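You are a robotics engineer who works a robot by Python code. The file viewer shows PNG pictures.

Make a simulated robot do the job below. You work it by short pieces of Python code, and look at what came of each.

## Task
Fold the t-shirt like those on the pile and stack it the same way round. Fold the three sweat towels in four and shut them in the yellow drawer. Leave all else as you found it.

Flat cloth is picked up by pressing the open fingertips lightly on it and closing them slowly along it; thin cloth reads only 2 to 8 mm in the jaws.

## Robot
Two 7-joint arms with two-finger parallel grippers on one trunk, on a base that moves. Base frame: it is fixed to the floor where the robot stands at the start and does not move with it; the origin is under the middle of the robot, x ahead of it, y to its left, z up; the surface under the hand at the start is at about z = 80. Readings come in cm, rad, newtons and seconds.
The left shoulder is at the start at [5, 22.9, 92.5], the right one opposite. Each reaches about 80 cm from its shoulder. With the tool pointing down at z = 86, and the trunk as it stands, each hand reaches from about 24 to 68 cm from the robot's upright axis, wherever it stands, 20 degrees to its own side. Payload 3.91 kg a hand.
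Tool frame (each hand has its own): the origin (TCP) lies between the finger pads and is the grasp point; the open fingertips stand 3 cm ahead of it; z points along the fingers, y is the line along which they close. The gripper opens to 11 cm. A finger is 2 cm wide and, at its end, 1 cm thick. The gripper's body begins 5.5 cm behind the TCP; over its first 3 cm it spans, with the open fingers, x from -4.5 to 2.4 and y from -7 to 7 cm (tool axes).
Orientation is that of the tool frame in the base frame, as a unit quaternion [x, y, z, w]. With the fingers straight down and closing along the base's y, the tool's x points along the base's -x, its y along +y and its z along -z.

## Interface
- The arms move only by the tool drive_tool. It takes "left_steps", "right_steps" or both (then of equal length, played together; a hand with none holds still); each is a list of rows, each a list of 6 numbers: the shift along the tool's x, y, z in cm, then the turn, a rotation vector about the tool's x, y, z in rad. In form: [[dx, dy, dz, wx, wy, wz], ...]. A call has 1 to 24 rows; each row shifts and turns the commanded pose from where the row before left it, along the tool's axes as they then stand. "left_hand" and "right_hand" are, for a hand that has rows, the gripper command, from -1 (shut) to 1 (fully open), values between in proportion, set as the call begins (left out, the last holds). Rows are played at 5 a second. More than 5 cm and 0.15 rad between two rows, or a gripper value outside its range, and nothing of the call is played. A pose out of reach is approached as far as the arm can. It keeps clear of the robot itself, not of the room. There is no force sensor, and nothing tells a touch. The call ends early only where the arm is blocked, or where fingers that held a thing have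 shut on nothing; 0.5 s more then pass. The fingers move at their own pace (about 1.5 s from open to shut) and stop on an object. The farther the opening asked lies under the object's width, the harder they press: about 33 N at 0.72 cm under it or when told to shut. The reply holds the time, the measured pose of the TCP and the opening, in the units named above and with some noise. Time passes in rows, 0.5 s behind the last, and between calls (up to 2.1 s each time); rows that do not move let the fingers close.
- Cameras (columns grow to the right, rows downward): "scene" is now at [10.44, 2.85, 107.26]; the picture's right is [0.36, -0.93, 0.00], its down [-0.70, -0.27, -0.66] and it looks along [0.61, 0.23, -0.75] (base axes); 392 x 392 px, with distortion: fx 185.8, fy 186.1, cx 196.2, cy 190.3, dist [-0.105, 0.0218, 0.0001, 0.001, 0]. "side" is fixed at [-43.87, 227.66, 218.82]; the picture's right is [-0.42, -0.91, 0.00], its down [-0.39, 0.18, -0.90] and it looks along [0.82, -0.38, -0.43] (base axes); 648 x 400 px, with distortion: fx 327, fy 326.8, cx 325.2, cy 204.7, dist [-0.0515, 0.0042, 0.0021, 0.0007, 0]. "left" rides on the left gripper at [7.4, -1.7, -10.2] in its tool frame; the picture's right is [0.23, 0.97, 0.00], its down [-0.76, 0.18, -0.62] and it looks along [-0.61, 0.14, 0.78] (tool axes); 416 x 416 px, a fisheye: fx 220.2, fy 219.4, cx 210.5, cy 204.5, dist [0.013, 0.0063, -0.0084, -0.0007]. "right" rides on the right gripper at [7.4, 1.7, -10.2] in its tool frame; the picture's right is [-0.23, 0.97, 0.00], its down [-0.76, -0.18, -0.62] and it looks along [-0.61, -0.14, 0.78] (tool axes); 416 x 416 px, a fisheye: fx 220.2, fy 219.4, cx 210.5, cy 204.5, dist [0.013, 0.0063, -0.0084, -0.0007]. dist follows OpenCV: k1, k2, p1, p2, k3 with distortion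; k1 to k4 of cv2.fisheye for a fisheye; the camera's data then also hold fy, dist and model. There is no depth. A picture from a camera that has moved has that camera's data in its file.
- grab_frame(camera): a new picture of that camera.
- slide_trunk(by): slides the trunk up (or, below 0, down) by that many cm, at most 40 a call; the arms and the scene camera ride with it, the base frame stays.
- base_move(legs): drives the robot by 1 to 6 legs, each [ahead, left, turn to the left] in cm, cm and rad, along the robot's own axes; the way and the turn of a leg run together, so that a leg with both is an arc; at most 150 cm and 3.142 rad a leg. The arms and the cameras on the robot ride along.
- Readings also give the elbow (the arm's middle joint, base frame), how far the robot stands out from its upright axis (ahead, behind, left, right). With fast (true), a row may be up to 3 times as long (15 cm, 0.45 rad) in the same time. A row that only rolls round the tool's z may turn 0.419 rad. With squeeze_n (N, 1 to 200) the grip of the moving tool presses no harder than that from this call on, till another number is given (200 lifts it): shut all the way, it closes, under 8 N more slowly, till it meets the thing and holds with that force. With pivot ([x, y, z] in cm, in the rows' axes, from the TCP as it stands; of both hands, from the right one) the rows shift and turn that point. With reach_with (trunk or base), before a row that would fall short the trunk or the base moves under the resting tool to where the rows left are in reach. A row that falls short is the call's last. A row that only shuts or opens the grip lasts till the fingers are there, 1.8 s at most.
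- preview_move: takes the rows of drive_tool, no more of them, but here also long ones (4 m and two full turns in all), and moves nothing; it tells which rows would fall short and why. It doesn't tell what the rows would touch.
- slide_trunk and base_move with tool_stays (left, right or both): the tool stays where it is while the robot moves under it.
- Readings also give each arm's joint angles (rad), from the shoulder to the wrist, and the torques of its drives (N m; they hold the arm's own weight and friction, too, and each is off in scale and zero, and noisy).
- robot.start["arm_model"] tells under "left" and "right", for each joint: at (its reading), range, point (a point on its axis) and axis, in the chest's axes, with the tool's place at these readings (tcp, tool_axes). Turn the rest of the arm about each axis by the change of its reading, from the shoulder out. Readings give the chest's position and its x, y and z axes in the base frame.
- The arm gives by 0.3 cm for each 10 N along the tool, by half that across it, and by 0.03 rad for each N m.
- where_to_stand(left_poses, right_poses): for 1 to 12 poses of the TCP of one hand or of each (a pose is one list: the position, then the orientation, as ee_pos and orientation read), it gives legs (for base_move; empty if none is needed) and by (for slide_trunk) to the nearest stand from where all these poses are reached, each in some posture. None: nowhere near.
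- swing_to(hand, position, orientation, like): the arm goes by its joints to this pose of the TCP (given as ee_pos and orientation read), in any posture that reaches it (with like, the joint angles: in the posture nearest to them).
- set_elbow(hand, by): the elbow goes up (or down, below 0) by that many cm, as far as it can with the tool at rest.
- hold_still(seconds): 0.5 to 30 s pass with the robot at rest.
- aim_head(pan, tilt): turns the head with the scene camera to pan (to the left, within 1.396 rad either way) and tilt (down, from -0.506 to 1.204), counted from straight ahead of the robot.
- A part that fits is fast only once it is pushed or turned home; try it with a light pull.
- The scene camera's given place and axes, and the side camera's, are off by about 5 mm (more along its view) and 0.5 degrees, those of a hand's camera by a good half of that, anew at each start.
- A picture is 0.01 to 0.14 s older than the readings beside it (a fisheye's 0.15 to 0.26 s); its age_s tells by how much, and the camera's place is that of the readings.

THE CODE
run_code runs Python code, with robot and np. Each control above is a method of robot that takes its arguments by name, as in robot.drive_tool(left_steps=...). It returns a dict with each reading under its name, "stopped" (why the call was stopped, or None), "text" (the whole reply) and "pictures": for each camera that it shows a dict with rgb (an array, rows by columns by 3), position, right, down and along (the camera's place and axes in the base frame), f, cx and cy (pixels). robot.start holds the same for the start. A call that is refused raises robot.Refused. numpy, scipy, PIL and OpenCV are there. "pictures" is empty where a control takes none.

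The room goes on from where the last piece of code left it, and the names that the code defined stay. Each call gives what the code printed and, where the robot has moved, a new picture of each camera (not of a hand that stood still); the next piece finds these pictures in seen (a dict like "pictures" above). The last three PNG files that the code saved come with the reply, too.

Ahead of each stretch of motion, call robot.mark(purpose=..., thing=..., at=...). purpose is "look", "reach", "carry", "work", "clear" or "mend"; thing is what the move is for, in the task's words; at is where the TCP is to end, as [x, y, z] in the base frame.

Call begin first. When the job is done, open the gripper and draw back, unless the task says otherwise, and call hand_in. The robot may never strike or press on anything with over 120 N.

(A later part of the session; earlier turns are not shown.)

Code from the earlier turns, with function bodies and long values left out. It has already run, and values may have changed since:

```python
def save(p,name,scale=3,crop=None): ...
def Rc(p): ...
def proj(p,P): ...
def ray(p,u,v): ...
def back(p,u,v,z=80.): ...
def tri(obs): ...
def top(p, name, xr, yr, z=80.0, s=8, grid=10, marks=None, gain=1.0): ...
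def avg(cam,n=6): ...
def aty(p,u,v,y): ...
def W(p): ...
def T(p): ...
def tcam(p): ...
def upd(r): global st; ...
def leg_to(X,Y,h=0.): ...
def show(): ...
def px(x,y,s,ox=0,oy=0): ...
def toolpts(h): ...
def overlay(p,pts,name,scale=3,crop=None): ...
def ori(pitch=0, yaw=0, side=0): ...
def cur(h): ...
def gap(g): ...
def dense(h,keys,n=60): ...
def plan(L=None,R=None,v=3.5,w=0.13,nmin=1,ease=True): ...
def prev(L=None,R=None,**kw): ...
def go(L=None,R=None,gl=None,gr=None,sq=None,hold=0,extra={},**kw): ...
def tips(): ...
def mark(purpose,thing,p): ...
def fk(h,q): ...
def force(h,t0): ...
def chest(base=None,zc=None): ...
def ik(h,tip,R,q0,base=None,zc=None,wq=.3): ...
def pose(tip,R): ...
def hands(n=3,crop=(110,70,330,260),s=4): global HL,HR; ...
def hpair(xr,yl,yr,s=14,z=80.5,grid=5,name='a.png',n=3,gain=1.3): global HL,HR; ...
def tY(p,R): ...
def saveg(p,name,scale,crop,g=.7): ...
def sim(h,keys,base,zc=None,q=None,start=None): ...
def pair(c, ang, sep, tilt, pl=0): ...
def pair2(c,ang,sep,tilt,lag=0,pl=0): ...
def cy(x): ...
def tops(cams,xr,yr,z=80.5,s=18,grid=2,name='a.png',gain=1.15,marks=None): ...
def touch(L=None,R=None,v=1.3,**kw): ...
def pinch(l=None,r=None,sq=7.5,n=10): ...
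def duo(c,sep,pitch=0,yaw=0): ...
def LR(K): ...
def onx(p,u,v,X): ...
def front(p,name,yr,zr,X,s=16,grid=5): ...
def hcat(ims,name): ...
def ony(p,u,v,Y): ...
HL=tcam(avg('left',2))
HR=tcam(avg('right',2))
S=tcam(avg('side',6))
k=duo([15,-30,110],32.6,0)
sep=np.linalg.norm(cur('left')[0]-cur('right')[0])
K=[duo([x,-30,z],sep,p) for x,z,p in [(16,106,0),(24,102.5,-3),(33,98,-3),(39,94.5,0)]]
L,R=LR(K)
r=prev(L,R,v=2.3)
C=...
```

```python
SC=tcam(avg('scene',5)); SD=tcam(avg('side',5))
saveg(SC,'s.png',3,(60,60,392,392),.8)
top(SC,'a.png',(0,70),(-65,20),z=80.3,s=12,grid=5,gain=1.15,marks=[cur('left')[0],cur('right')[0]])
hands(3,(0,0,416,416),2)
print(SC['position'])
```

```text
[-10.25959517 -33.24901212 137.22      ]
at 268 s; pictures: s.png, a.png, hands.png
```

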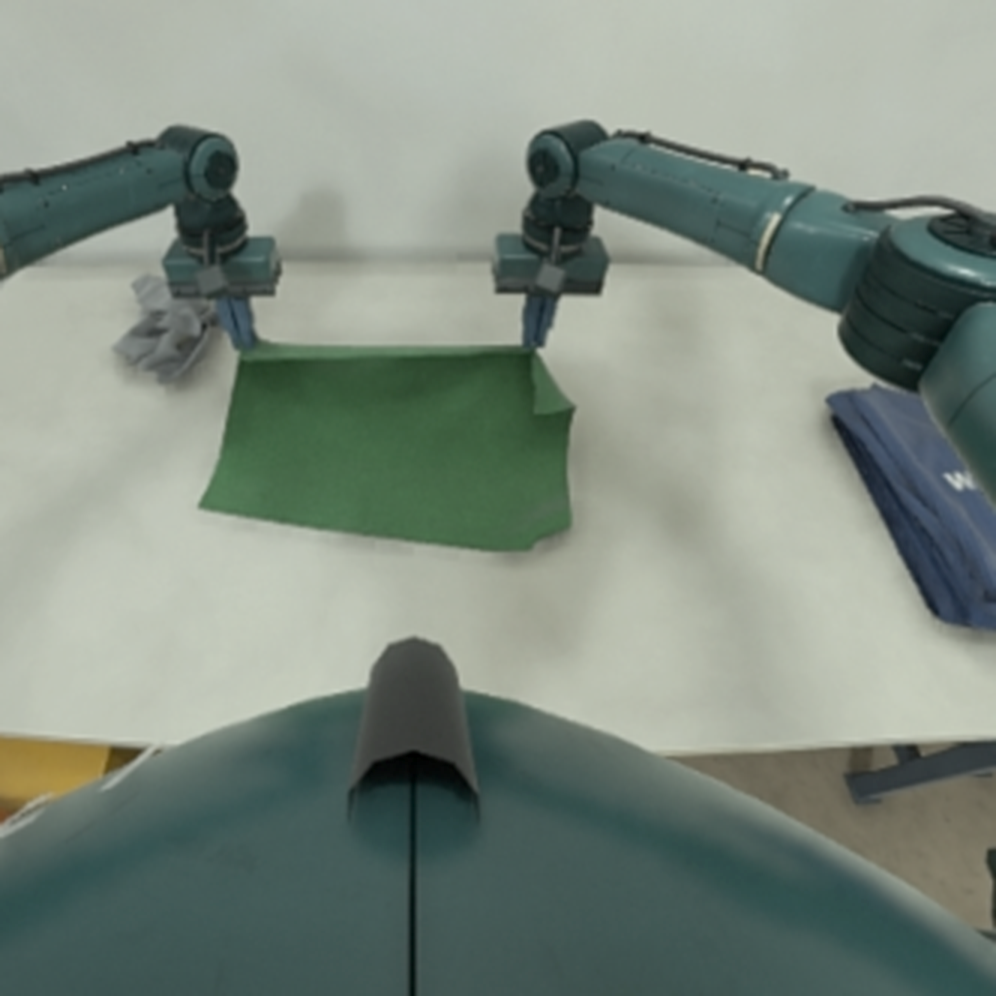

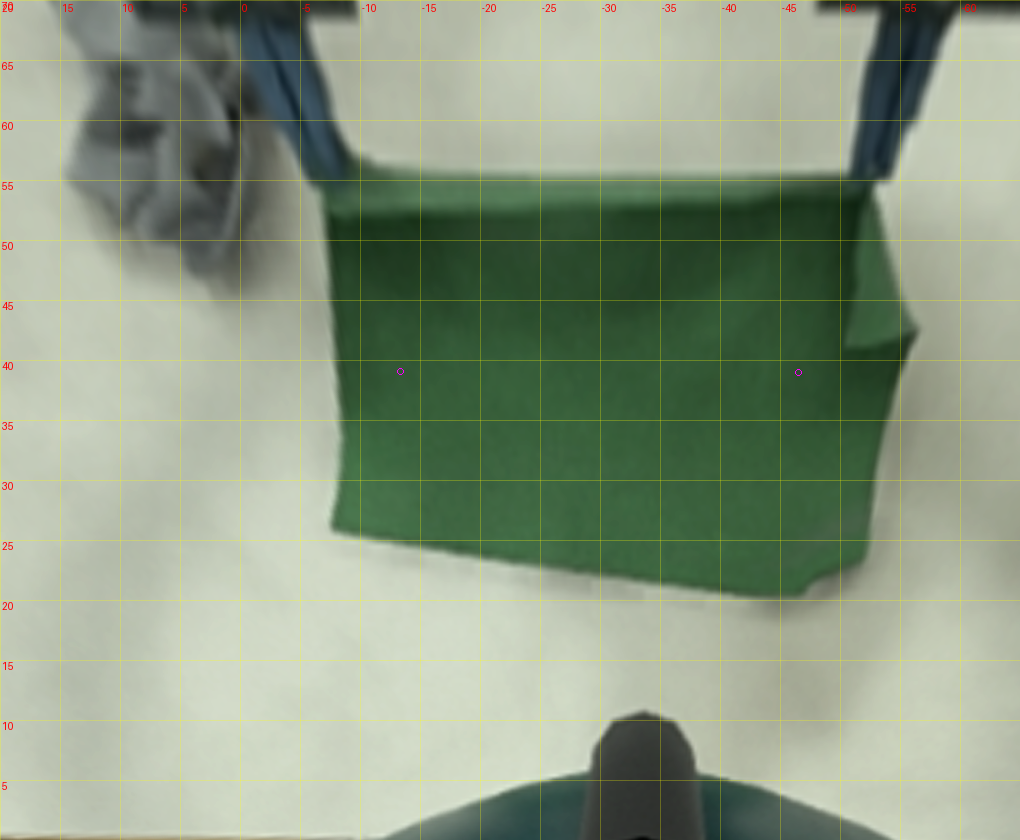

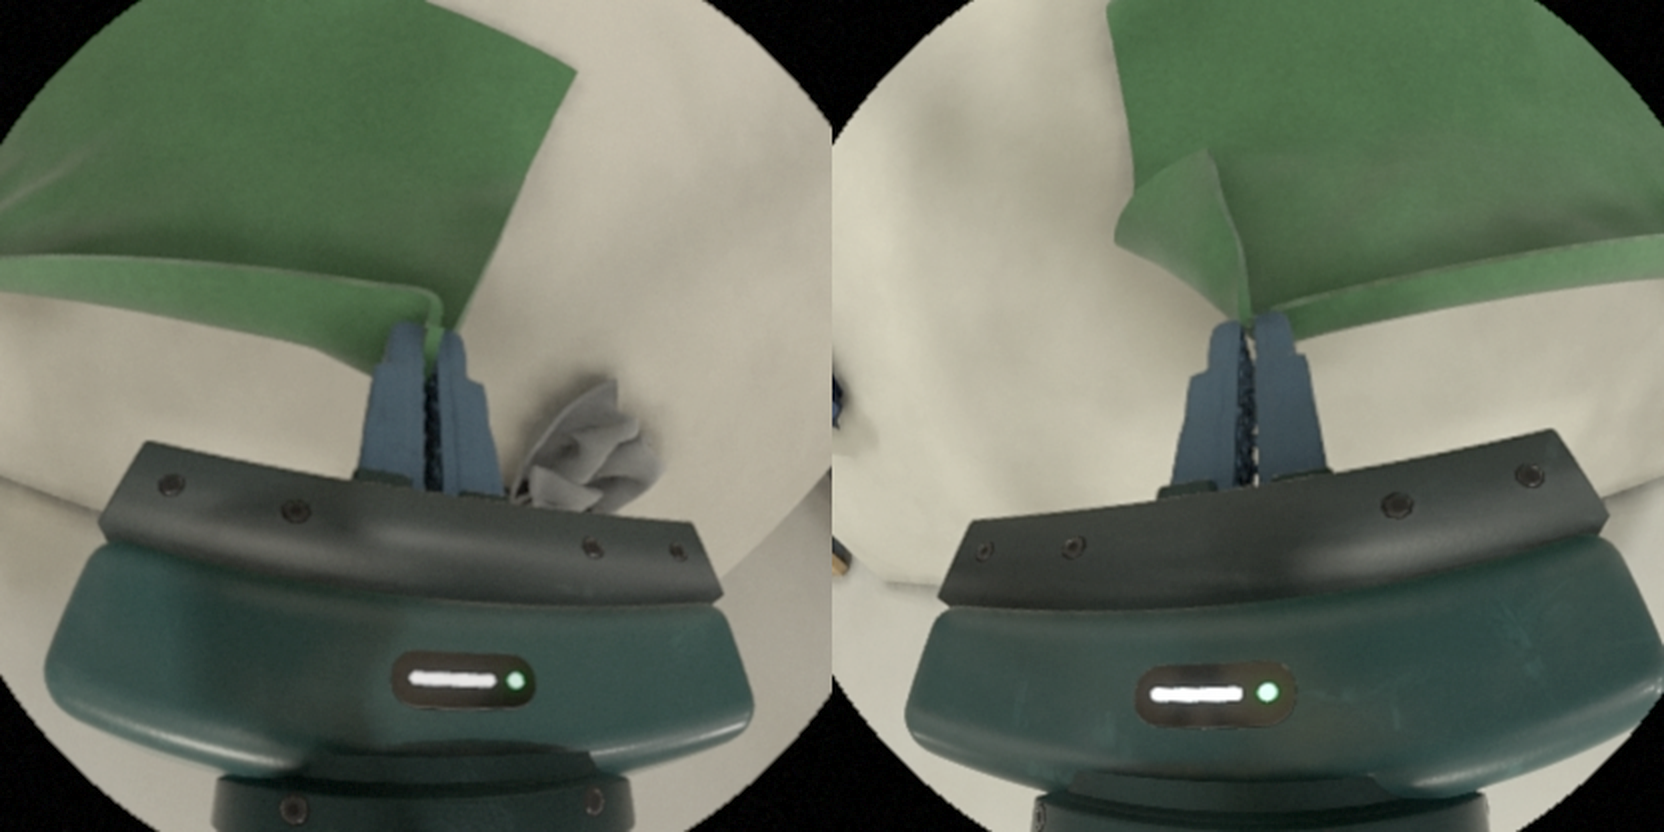

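```python
SC=tcam(avg('scene',12)); SD=tcam(avg('side',10))
u=proj(SC,np.array([22,-49,80.5])); print(u)
saveg(SC,'s.png',12,(int(u[0]-40),int(u[1]-60),int(u[0]+40),int(u[1]+20)),.7)
u=proj(SD,np.array([30,-35,85])); print(u)
saveg(SD,'d.png',10,(int(u[0]-50),int(u[1]-40),int(u[0]+50),int(u[1]+40)),.7)
```

```text
[241.94943792 238.29865448]
[566.93375766 239.10439536]
at 268 s; pictures: s.png, d.png
```

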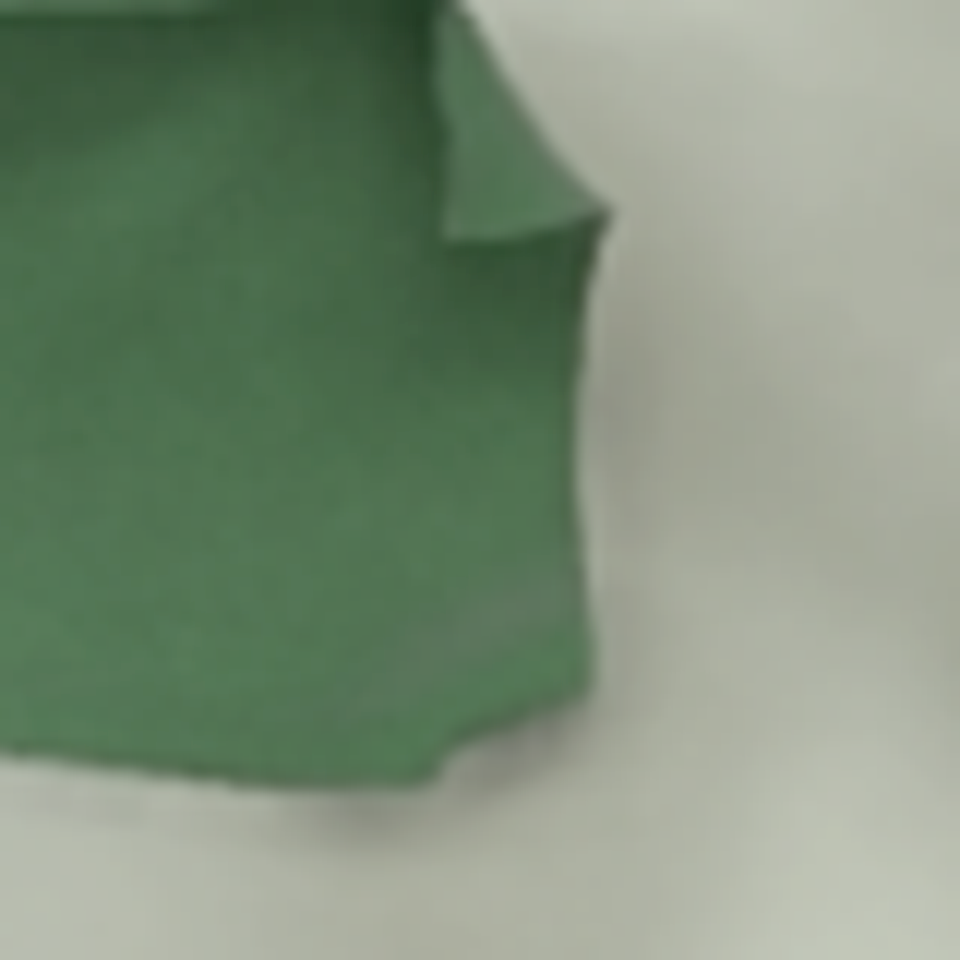

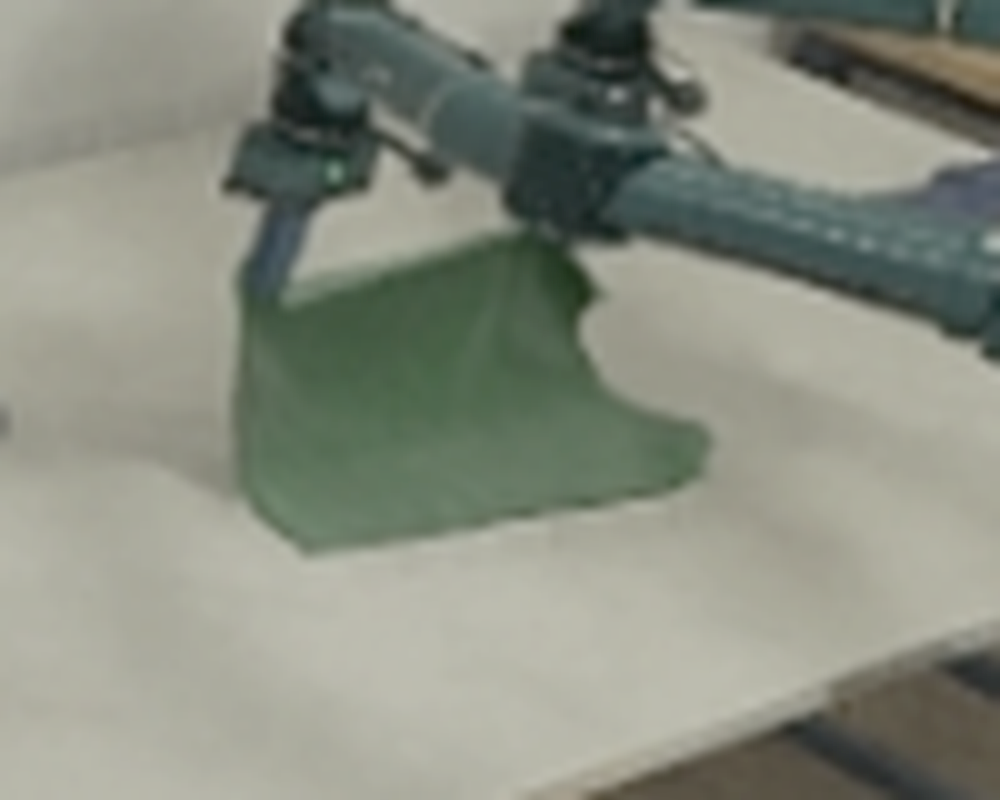

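```python
HL=tcam(avg('left',4)); print('LL corner by left cam',back(HL,np.array([577/2,71/2]),80.4) if True else '')
Rk=ori(0,-7.5)
L=[([35,-13.2,92.3],ori(0,-4)),([30.7,-12.3,88.5],Rk)]
R=[([31.5,-45.3,92.6],ori(0,-4)),([25.2,-44.2,88.5],Rk)]
prev(L,R,v=2.5)
mark('work','green sweat towel',[30.7,-12.3,91.5])
go(L,R,v=2.5); tips()
SC=tcam(avg('scene',5))
saveg(SC,'s.png',5,(110,140,290,280),.8)
hands(3,(40,0,376,260),2.5)
```

```text
Traceback (most recent call last):
  File "code80", line 1, in <module>
    HL=tcam(avg('left',4)); print('LL corner by left cam',back(HL,np.array([577/2,71/2]),80.4) if True else '')
                                                          ~~~~^^^^^^^^^^^^^^^^^^^^^^^^^^^^^^^^
  File "code2", line 29, in back
    w=ray(p,u,v); o=np.asarray(p['position'],float); return o+w*(z-o[2])/w[2]
  File "code2", line 24, in ray
    q=np.array([x/max(td,1e-9)*np.sin(th),y/max(td,1e-9)*np.sin(th),np.cos(th)])
                  ~~~^^^^^^^^^
ValueError: The truth value of an array with more than one element is ambiguous. Use a.any() or a.all()
at 268 s; pictures: none, as the robot has not moved
```

```python
print('LL corner by left cam',back(HL,577/2,71/2,80.4))
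Rk=ori(0,-7.5)
L=[([35,-13.2,92.3],ori(0,-4)),([30.7,-12.3,88.5],Rk)]
R=[([31.5,-45.3,92.6],ori(0,-4)),([25.2,-44.2,88.5],Rk)]
mark('work','green sweat towel',[30.7,-12.3,91.5])
go(L,R,v=2.5); tips()
SC=tcam(avg('scene',5))
saveg(SC,'s.png',5,(110,140,290,280),.8)
hands(3,(40,0,376,260),2.5)
```

```text
LL corner by left cam [26.56600711 -6.92291047 80.4       ]
left tip [ 30.75 -11.98  88.52] z [ 0.  0. -1.] y [0.13 0.99 0.  ] gap 0.3 tq [14.0, 2.81, 4.71, -0.64, -0.75, -0.64, -0.05]
right tip [ 25.4  -44.44  88.51] z [ 0.01 -0.01 -1.  ] y [ 0.13  0.99 -0.01] gap 0.3 tq [13.34, 3.07, 4.46, 0.29, -0.34, -0.94, 0.07]
at 270 s; pictures: scene, right, left, side, s.png, hands.png
```

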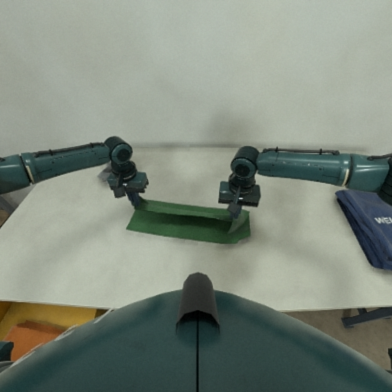

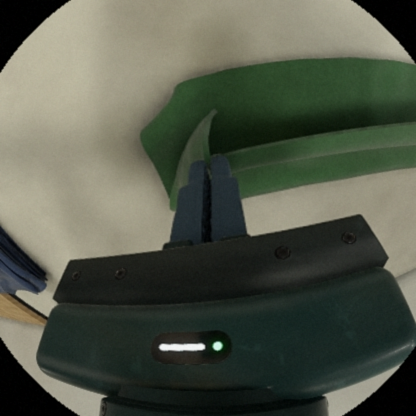

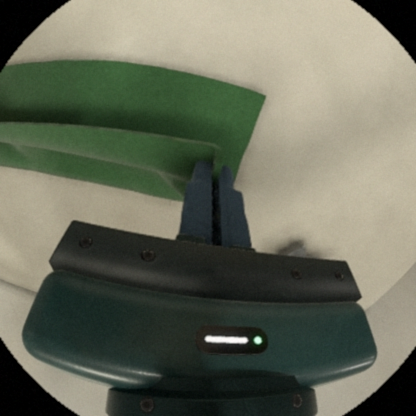

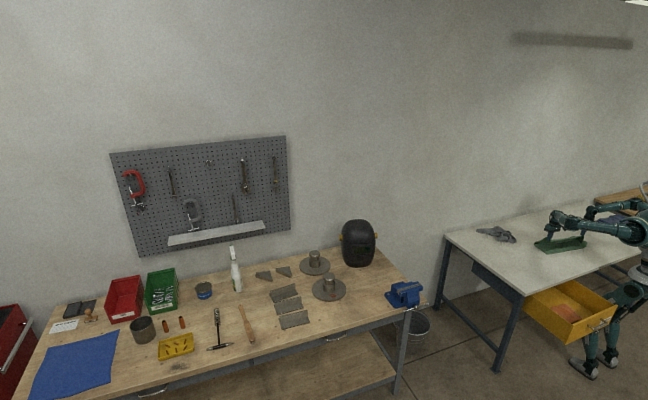

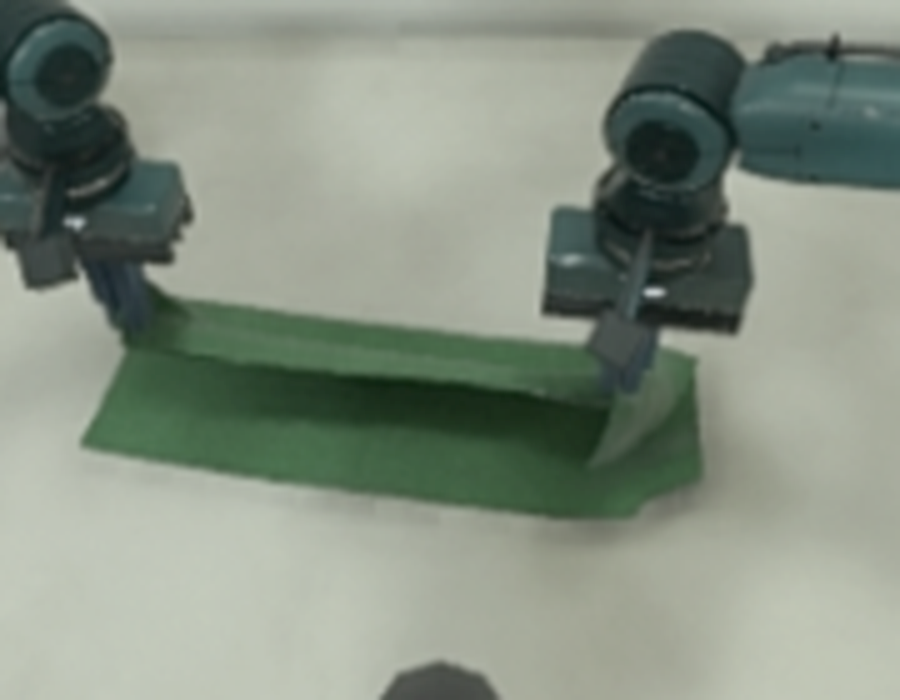

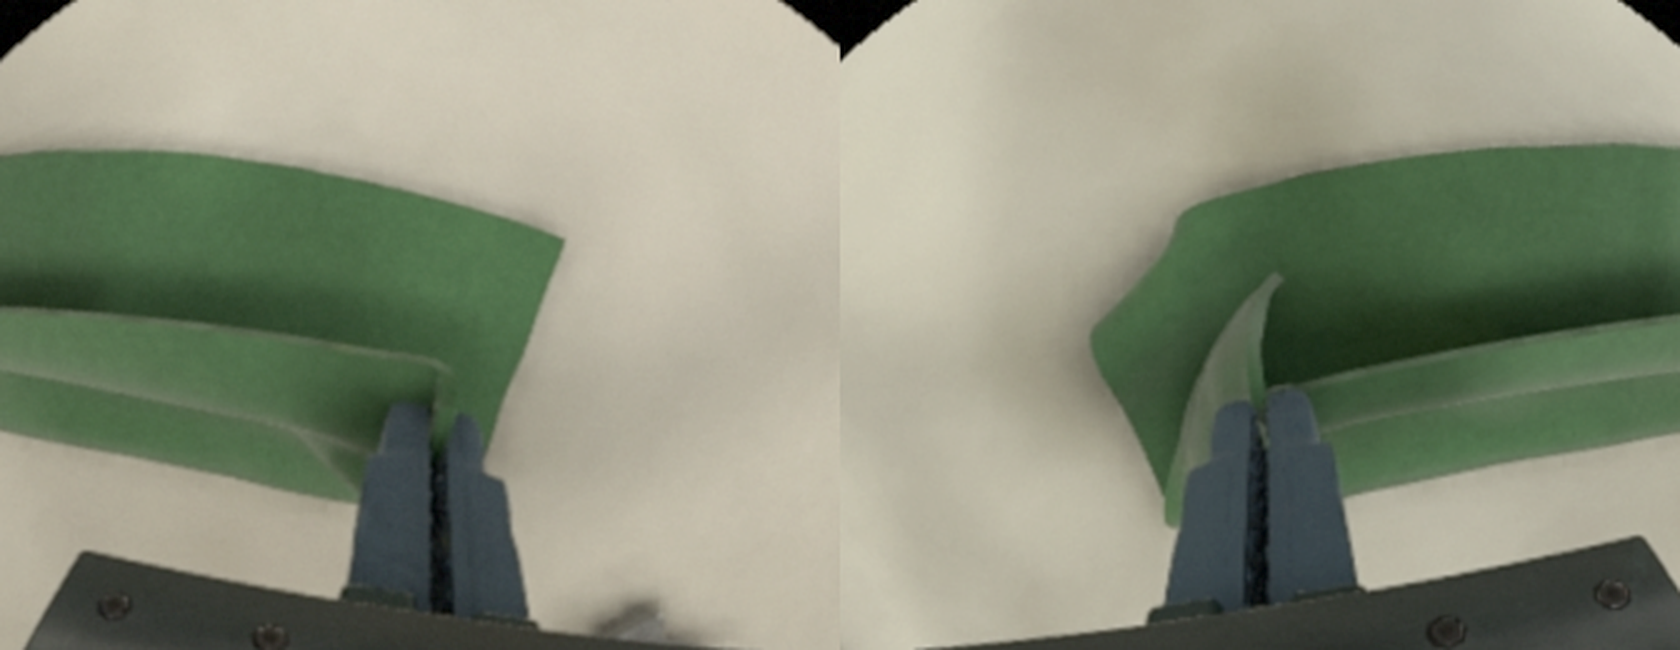

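```python
print('tip',tri([(SC,228.4,233.2),(HR,214.8,109.6)]) if False else '')
```

```text
tip
at 270 s; pictures: none, as the robot has not moved
```

```python
print('tip',tri([(SC,228.4,233.2),(HR,214.8,109.6)]))
print('A',tri([(SC,237,243),(HR,176.8,86)]))
print('B',tri([(SC,250.6,234.4),(HR,140.8,136)]))
print('LL',tri([(SC,110+81/5,140+442/5),(HL,40+565/2.5,240/2.5)]), back(HL,40+565/2.5,240/2.5,80.4))
print('UL',tri([(SC,110+128/5,140+345/5),(HL,40+447/2.5,368/2.5)]))
tops([SC,HR],(12,45),(-60,-25),z=80.5,s=22,grid=2,gain=1.4)
```

```text
tip (array([ 22.86848436, -43.62697964,  82.78876956]), [array([-1.4, -0.4]), array([-5.6,  0.1])])
A (array([ 19.94309413, -46.27953139,  81.09685515]), [array([-1.8, -0. ]), array([-6.1,  2. ])])
B (array([ 23.46924855, -52.02004109,  80.2139709 ]), [array([-1. ,  0.5]), array([-2.5,  2.6])])
LL (array([26.66488776, -6.99977101, 79.15345718]), [array([-0.9,  0.1]), array([-3.1,  0.4])]) [26.38337312 -7.02467651 80.4       ]
UL (array([ 30.23425408, -11.56964534,  86.01478734]), [array([-0.6,  0.5]), array([-2.7,  2.1])])
at 270 s; pictures: a.png
```

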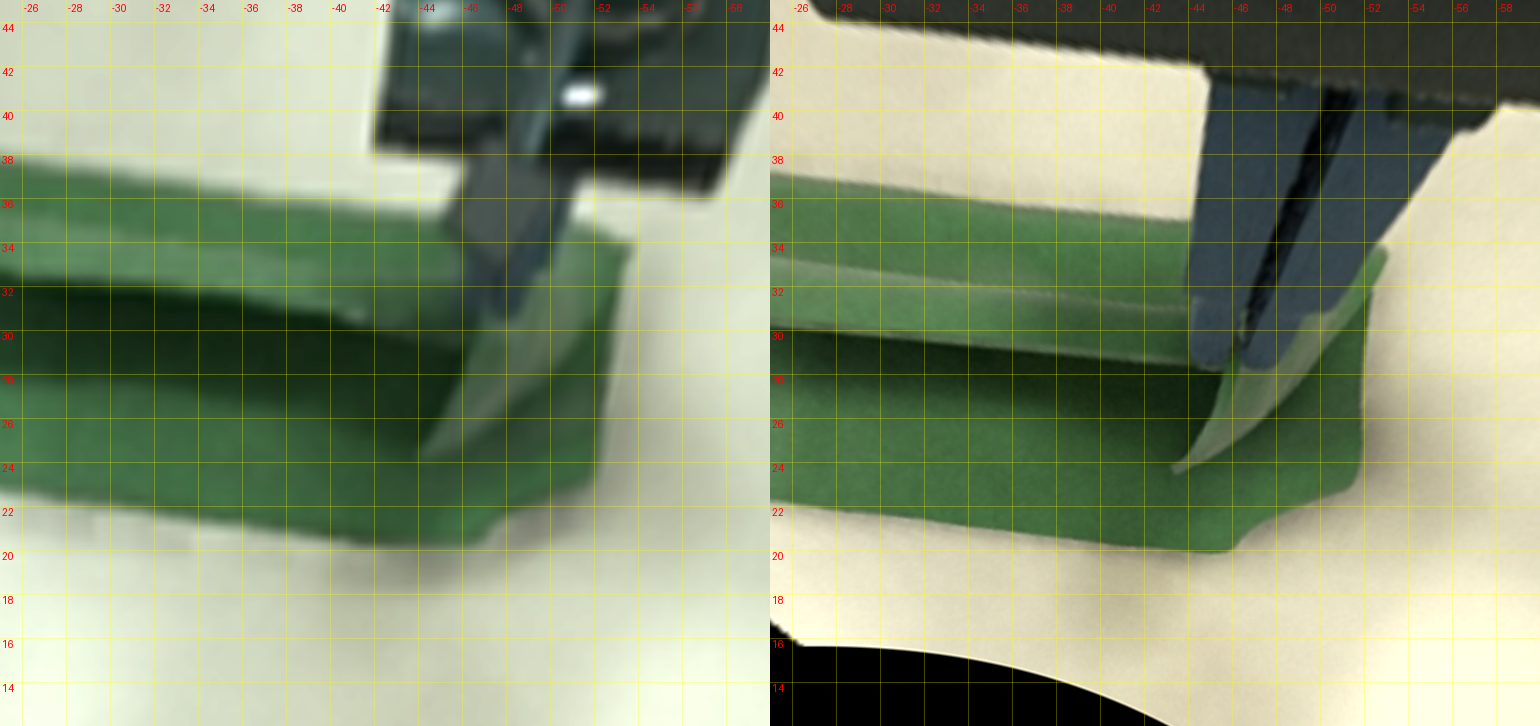

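```python
Rk=ori(0,-7.5); Rr=ori(0,5,-33)
L=[([29.6,-11.8,88.3],Rk),([28.6,-10.4,85.3],Rk)]
R=[([24.2,-43.8,88.6],Rr),([23.0,-42.4,85.5],Rr)]
print(prev(L,R,v=2))
```

```text
8 rows; every row is in reach
{'stopped': None, 'text': 'every row is in reach', 'every row is in reach': '', 'pictures': {}}
at 270 s; pictures: scene, side
```

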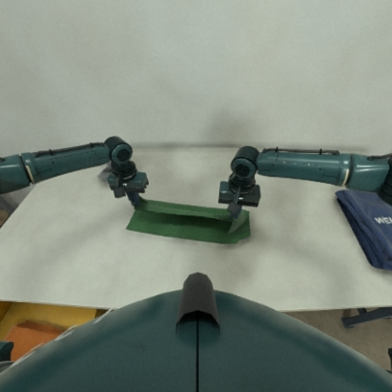

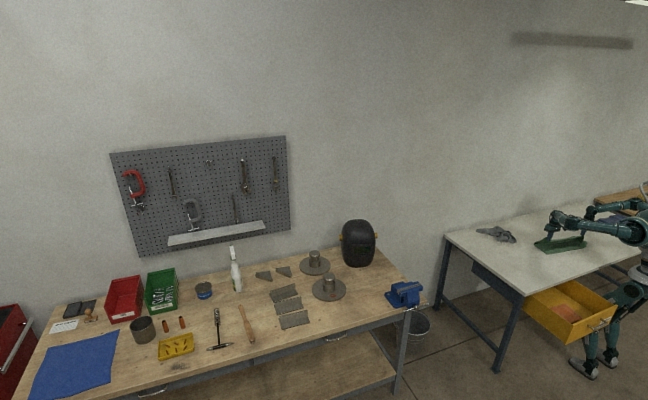

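```python
L=[([29.6,-11.8,88.0],Rk)]
R=[([24.2,-43.6,88.3],Rr)]
mark('work','green sweat towel',[29.6,-11.8,91])
go(L,R,v=2); tips()
SC=tcam(avg('scene',5))
saveg(SC,'s.png',5,(110,140,290,280),.8)
hands(3,(40,0,376,260),2.5)
```

```text
left tip [ 29.62 -11.74  87.96] z [-0.01  0.   -1.  ] y [ 0.13  0.99 -0.  ] gap 0.3 tq [14.03, 2.87, 4.66, -0.96, -0.71, -0.62, -0.1]
right tip [ 24.12 -43.67  88.15] z [ 0.04 -0.54 -0.84] y [-0.07  0.84 -0.54] gap 0.3 tq [14.09, 2.36, 2.88, -0.22, -0.32, -1.39, 0.02]
at 272 s; pictures: scene, right, left, side, s.png, hands.png
```

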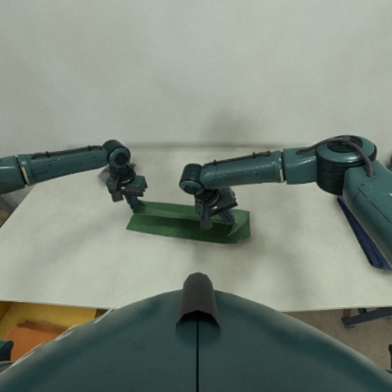

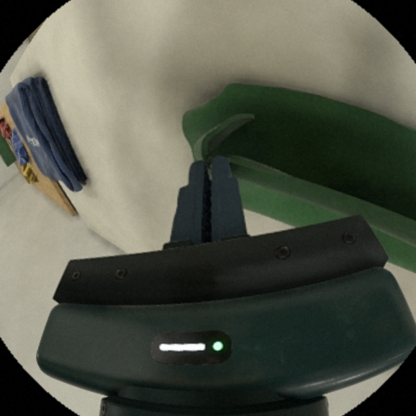

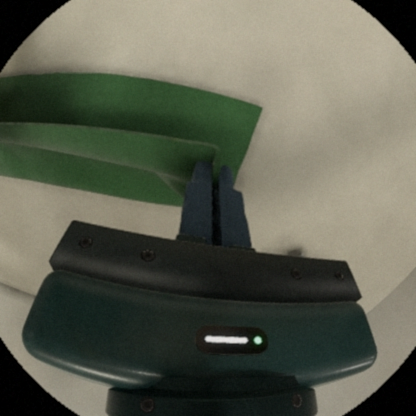

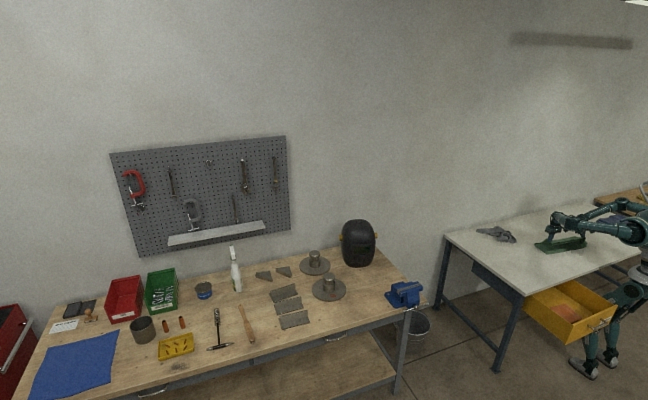

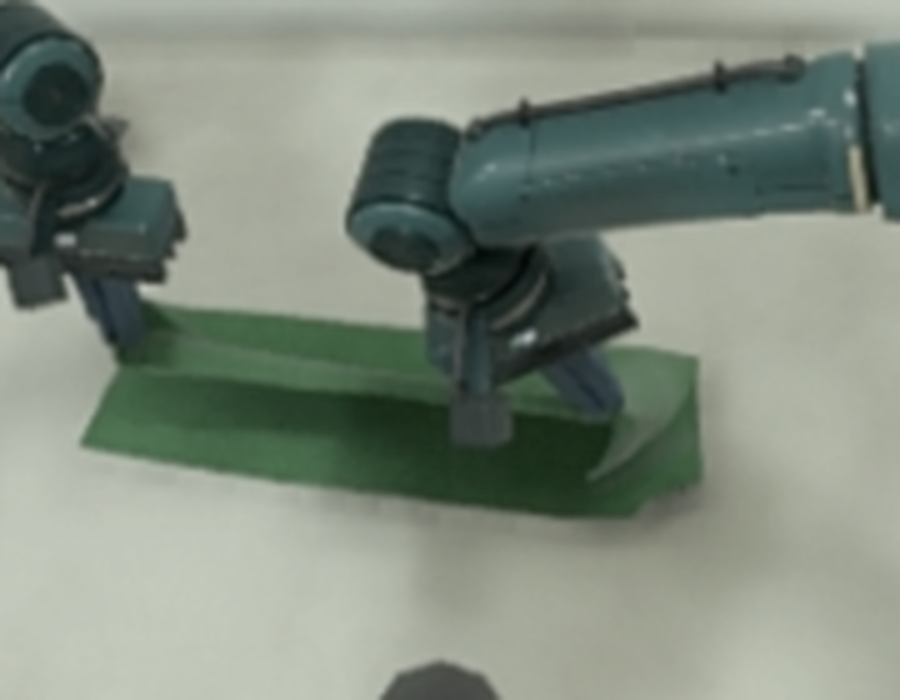

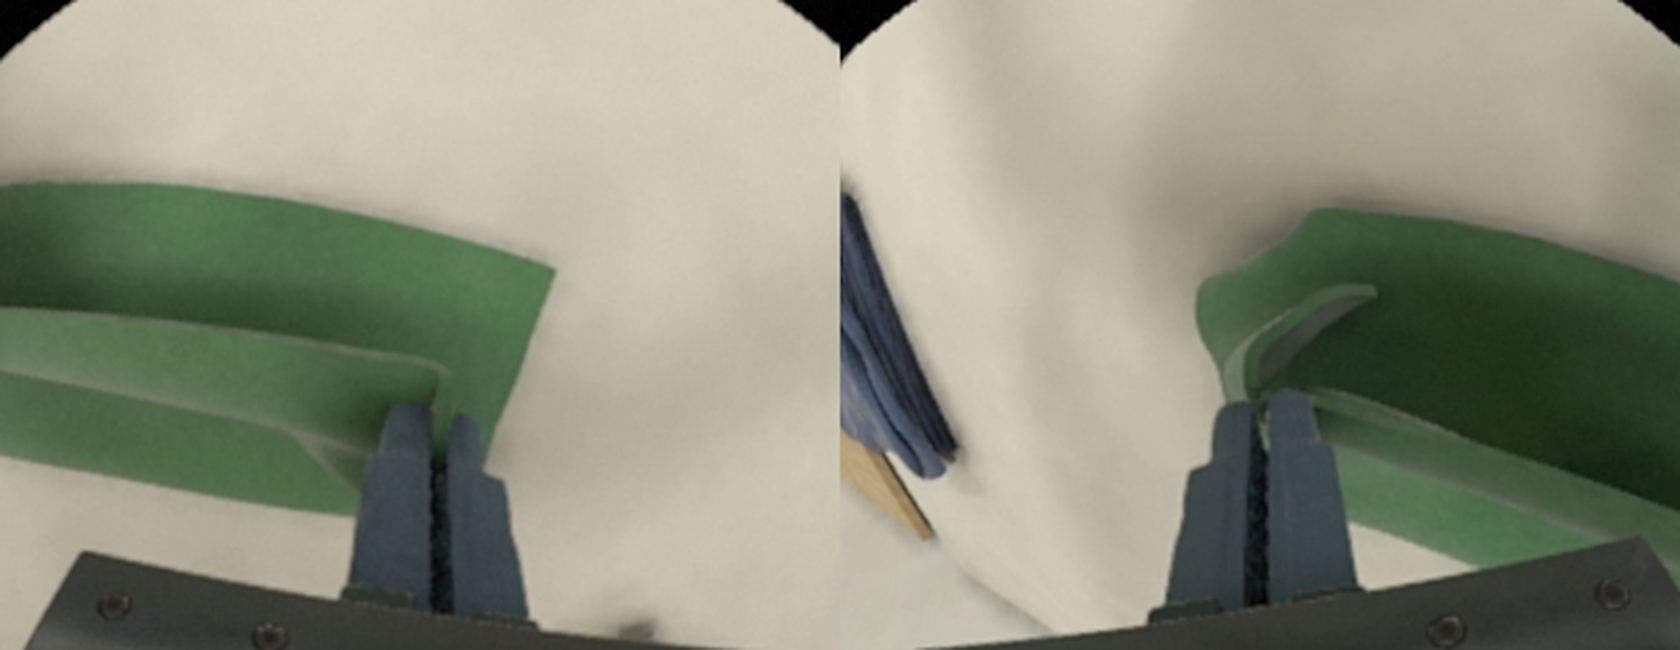

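```python
L=[([29.0,-11.0,86.8],Rk),([28.4,-10.2,85],Rk),([28,-9.7,83.5],Rk)]
R=[([23.8,-40.5,86.6],Rr),([23.4,-38,84.5],Rr),([23.2,-36.8,83.3],Rr)]
mark('work','green sweat towel',[28,-9.7,86.5])
go(L,R,v=1.6); tips()
SC=tcam(avg('scene',5))
saveg(SC,'s.png',5,(110,140,290,280),.8)
hands(3,(40,0,376,260),2.5)
```

```text
left tip [27.9  -9.51 83.32] z [ 0.    0.01 -1.  ] y [0.13 0.99 0.01] gap 0.3 tq [13.39, 0.78, 5.32, 0.31, -0.04, -0.03, -0.05]
right tip [ 23.2  -36.94  83.12] z [ 0.05 -0.55 -0.83] y [-0.08  0.83 -0.55] gap 0.28 tq [13.06, -1.93, 4.62, -0.72, -0.1, -0.5, -0.12]
at 274 s; pictures: scene, right, left, side, s.png, hands.png
```

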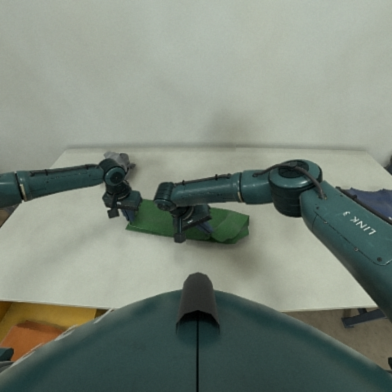

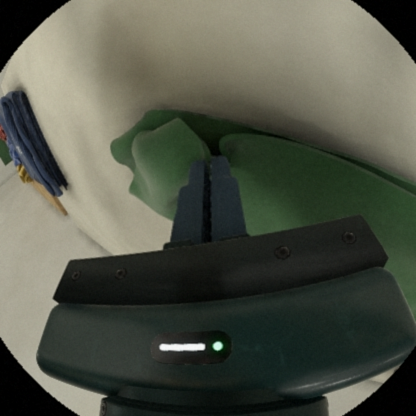

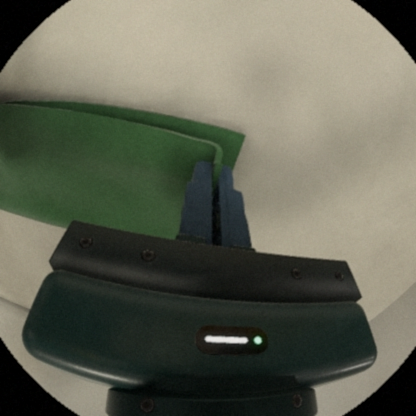

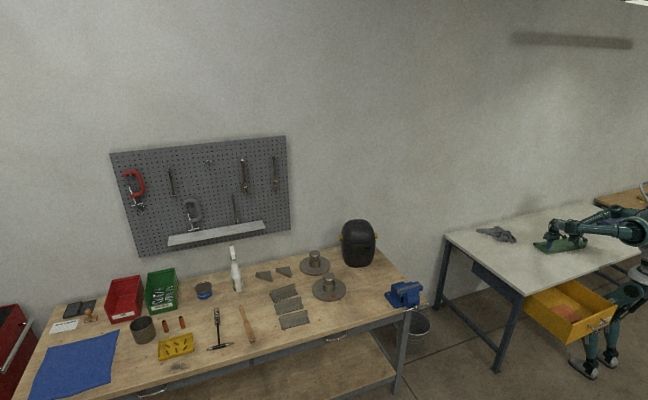

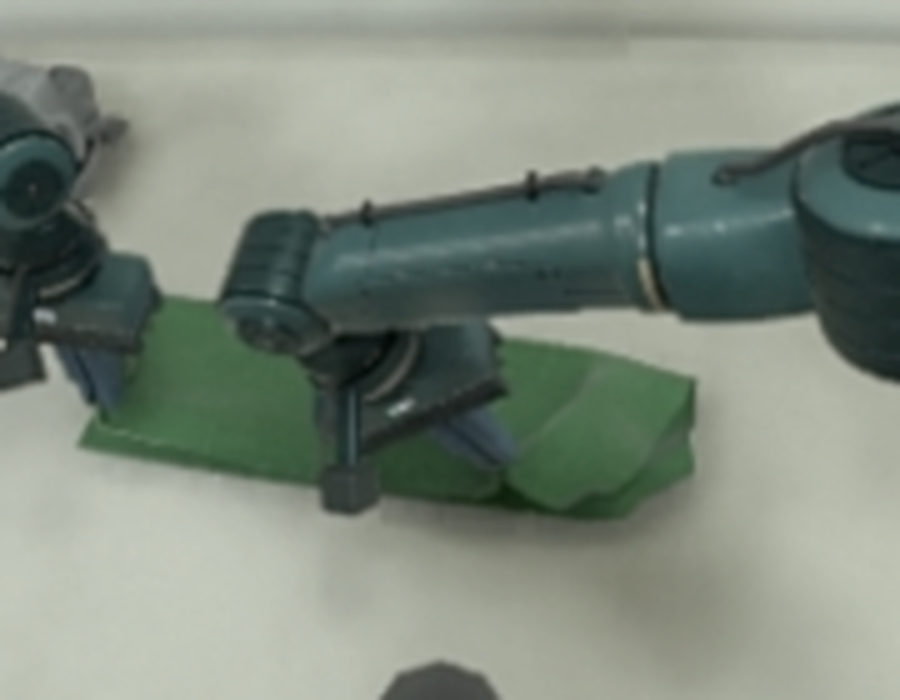

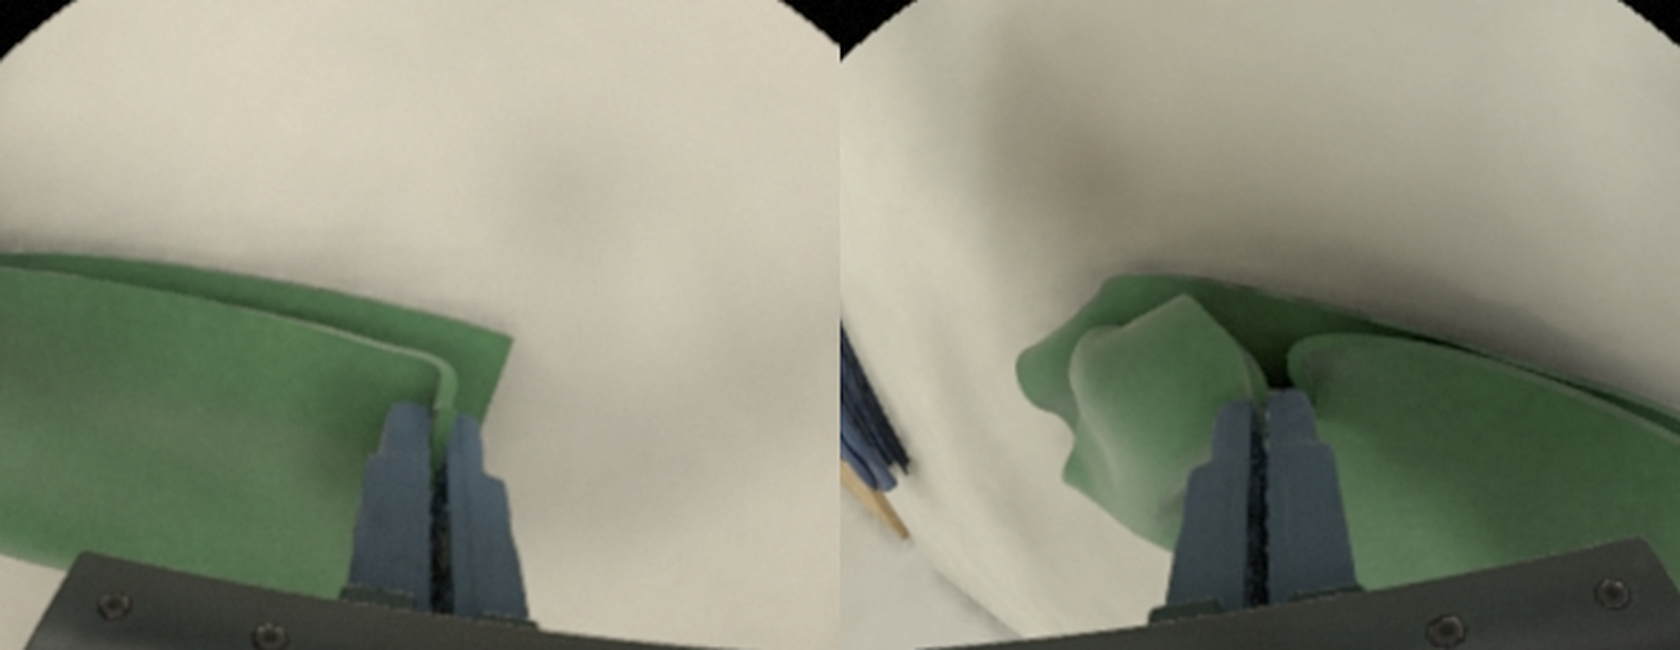

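```python
SC=tcam(avg('scene',10)); HR=tcam(avg('right',6))
tops([SC,HR],(12,45),(-60,-25),z=81.5,s=22,grid=2,gain=1.4)
print('tip',tri([(SC,110+563/5,140+508/5),(HR,40+(1185-840)/2.5,295/2.5)]))
saveg(HR,'r.png',7,(90,90,250,220),.65)
saveg(SC,'s.png',14,(195,195,265,255),.7)
```

```text
tip (array([ 21.0746474 , -42.27828906,  79.82698283]), [array([-0. ,  0.2]), array([-0.2,  0.9])])
at 274 s; pictures: a.png, r.png, s.png
```

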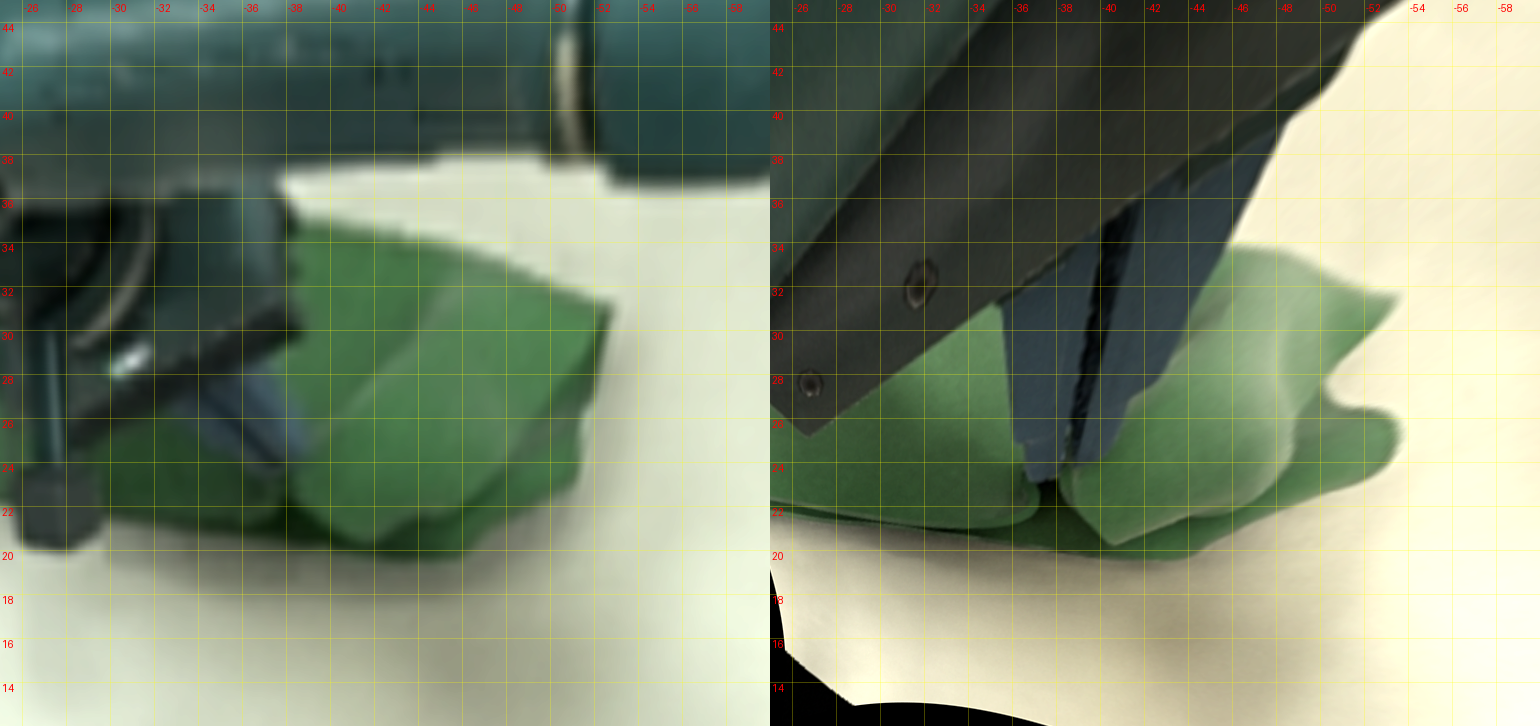

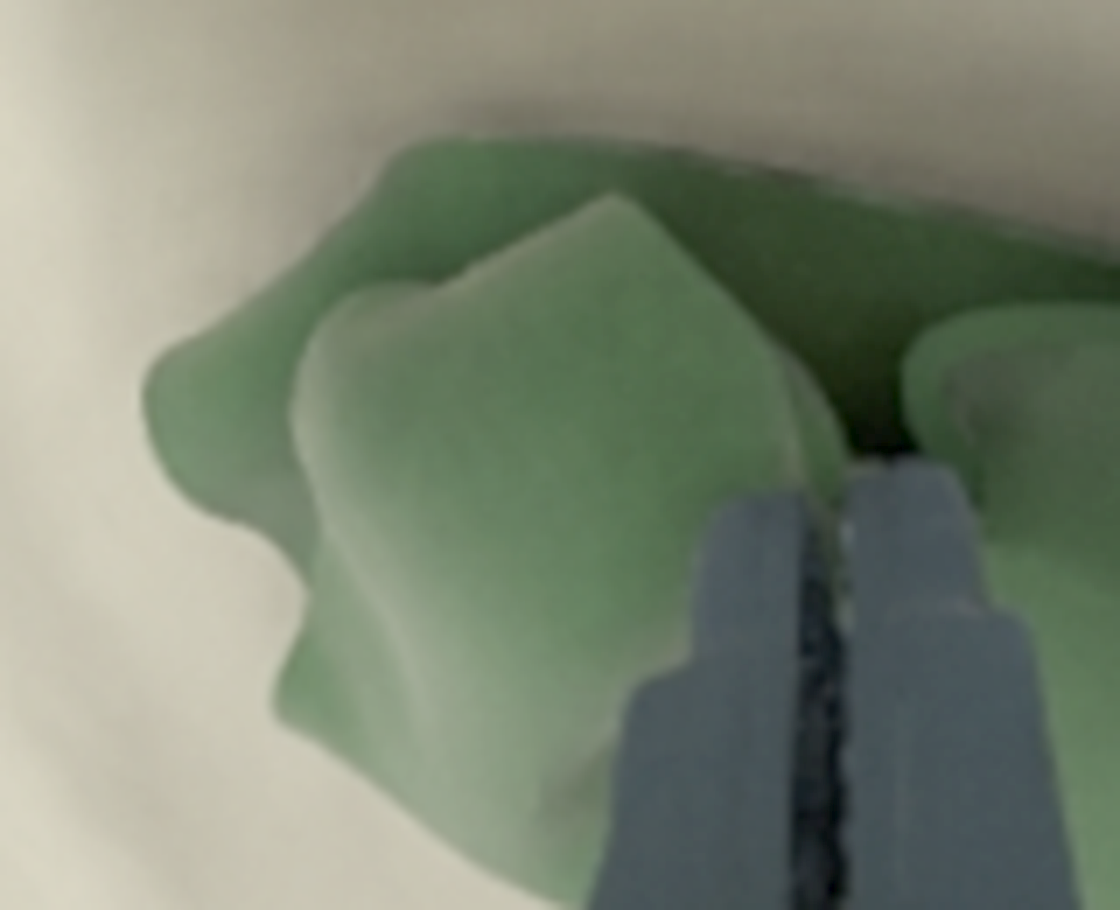

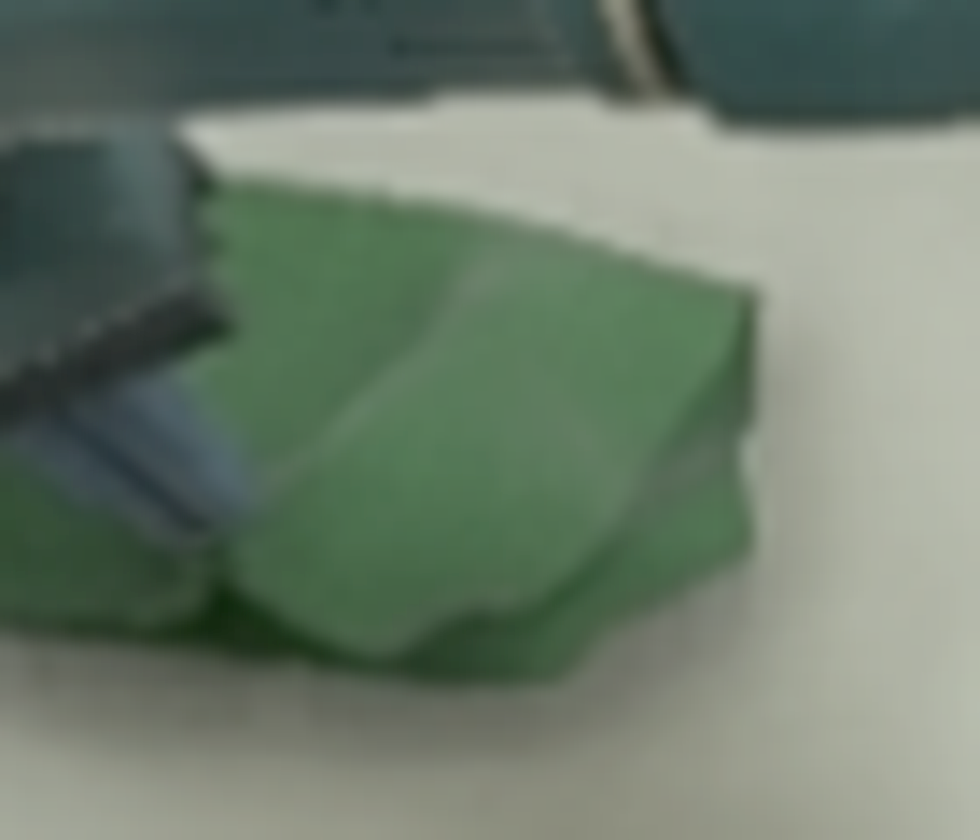

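```python
print('LL',back(HL,40+513/2.5,338/2.5,80.4),'UL',back(HL,40+447/2.5,365/2.5,82.8))
L=[([27.4,-9.3,81.9],Rk)]
R=[([22.6,-39.5,83.4],ori(0,0,-28)),([22.0,-41.2,82.7],ori(0,-5,-22))]
mark('work','green sweat towel',[27.4,-9.3,84.9])
go(L,R,v=1.6); tips()
SC=tcam(avg('scene',5))
saveg(SC,'s.png',5,(110,140,290,280),.8)
hands(3,(40,0,376,260),2.5)
```

```text
LL [26.13846078 -6.9032712  80.4       ] UL [26.26568577 -9.05607644 82.8       ]
Traceback (most recent call last):
  File "code88", line 5, in <module>
    go(L,R,v=1.6); tips()
    ~~^^^^^^^^^^^
  File "code8", line 35, in go
    o=plan(L,R,**kw)
  File "code8", line 20, in plan
    c=np.max([np.maximum(np.linalg.norm(np.diff(P,axis=0),axis=1)/v,(Q[:-1].inv()*Q[1:]).magnitude()/w) for P,Q in D.values()],0)+1e-6
      ~~~~~~^^^^^^^^^^^^^^^^^^^^^^^^^^^^^^^^^^^^^^^^^^^^^^^^^^^^^^^^^^^^^^^^^^^^^^^^^^^^^^^^^^^^^^^^^^^^^^^^^^^^^^^^^^^^^^^^^^^^^
ValueError: setting an array element with a sequence. The requested array has an inhomogeneous shape after 1 dimensions. The detected shape was (2,) + inhomogeneous part.
at 274 s; pictures: none, as the robot has not moved
```

```python
L=[([27.7,-9.3,82.6],Rk),([27.4,-9.1,81.9],Rk)]
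R=[([22.6,-39.3,83.4],ori(0,0,-28)),([22.0,-41.0,82.7],ori(0,-5,-22))]
go(L,R,v=1.6); tips()
SC=tcam(avg('scene',5))
saveg(SC,'s.png',5,(110,140,290,280),.8)
hands(3,(40,0,376,260),2.5)
```

```text
left tip [27.41 -9.22 81.9 ] z [ 0.   -0.01 -1.  ] y [ 0.13  0.99 -0.01] gap 0.3 tq [12.91, 2.54, 4.87, -0.55, -0.35, -0.46, -0.1]
right tip [ 22.   -40.92  82.76] z [-0.03 -0.37 -0.93] y [ 0.08  0.92 -0.37] gap 0.28 tq [12.76, 0.93, 4.47, -0.26, -0.13, -0.88, 0.01]
at 275 s; pictures: scene, right, left, side, s.png, hands.png
```

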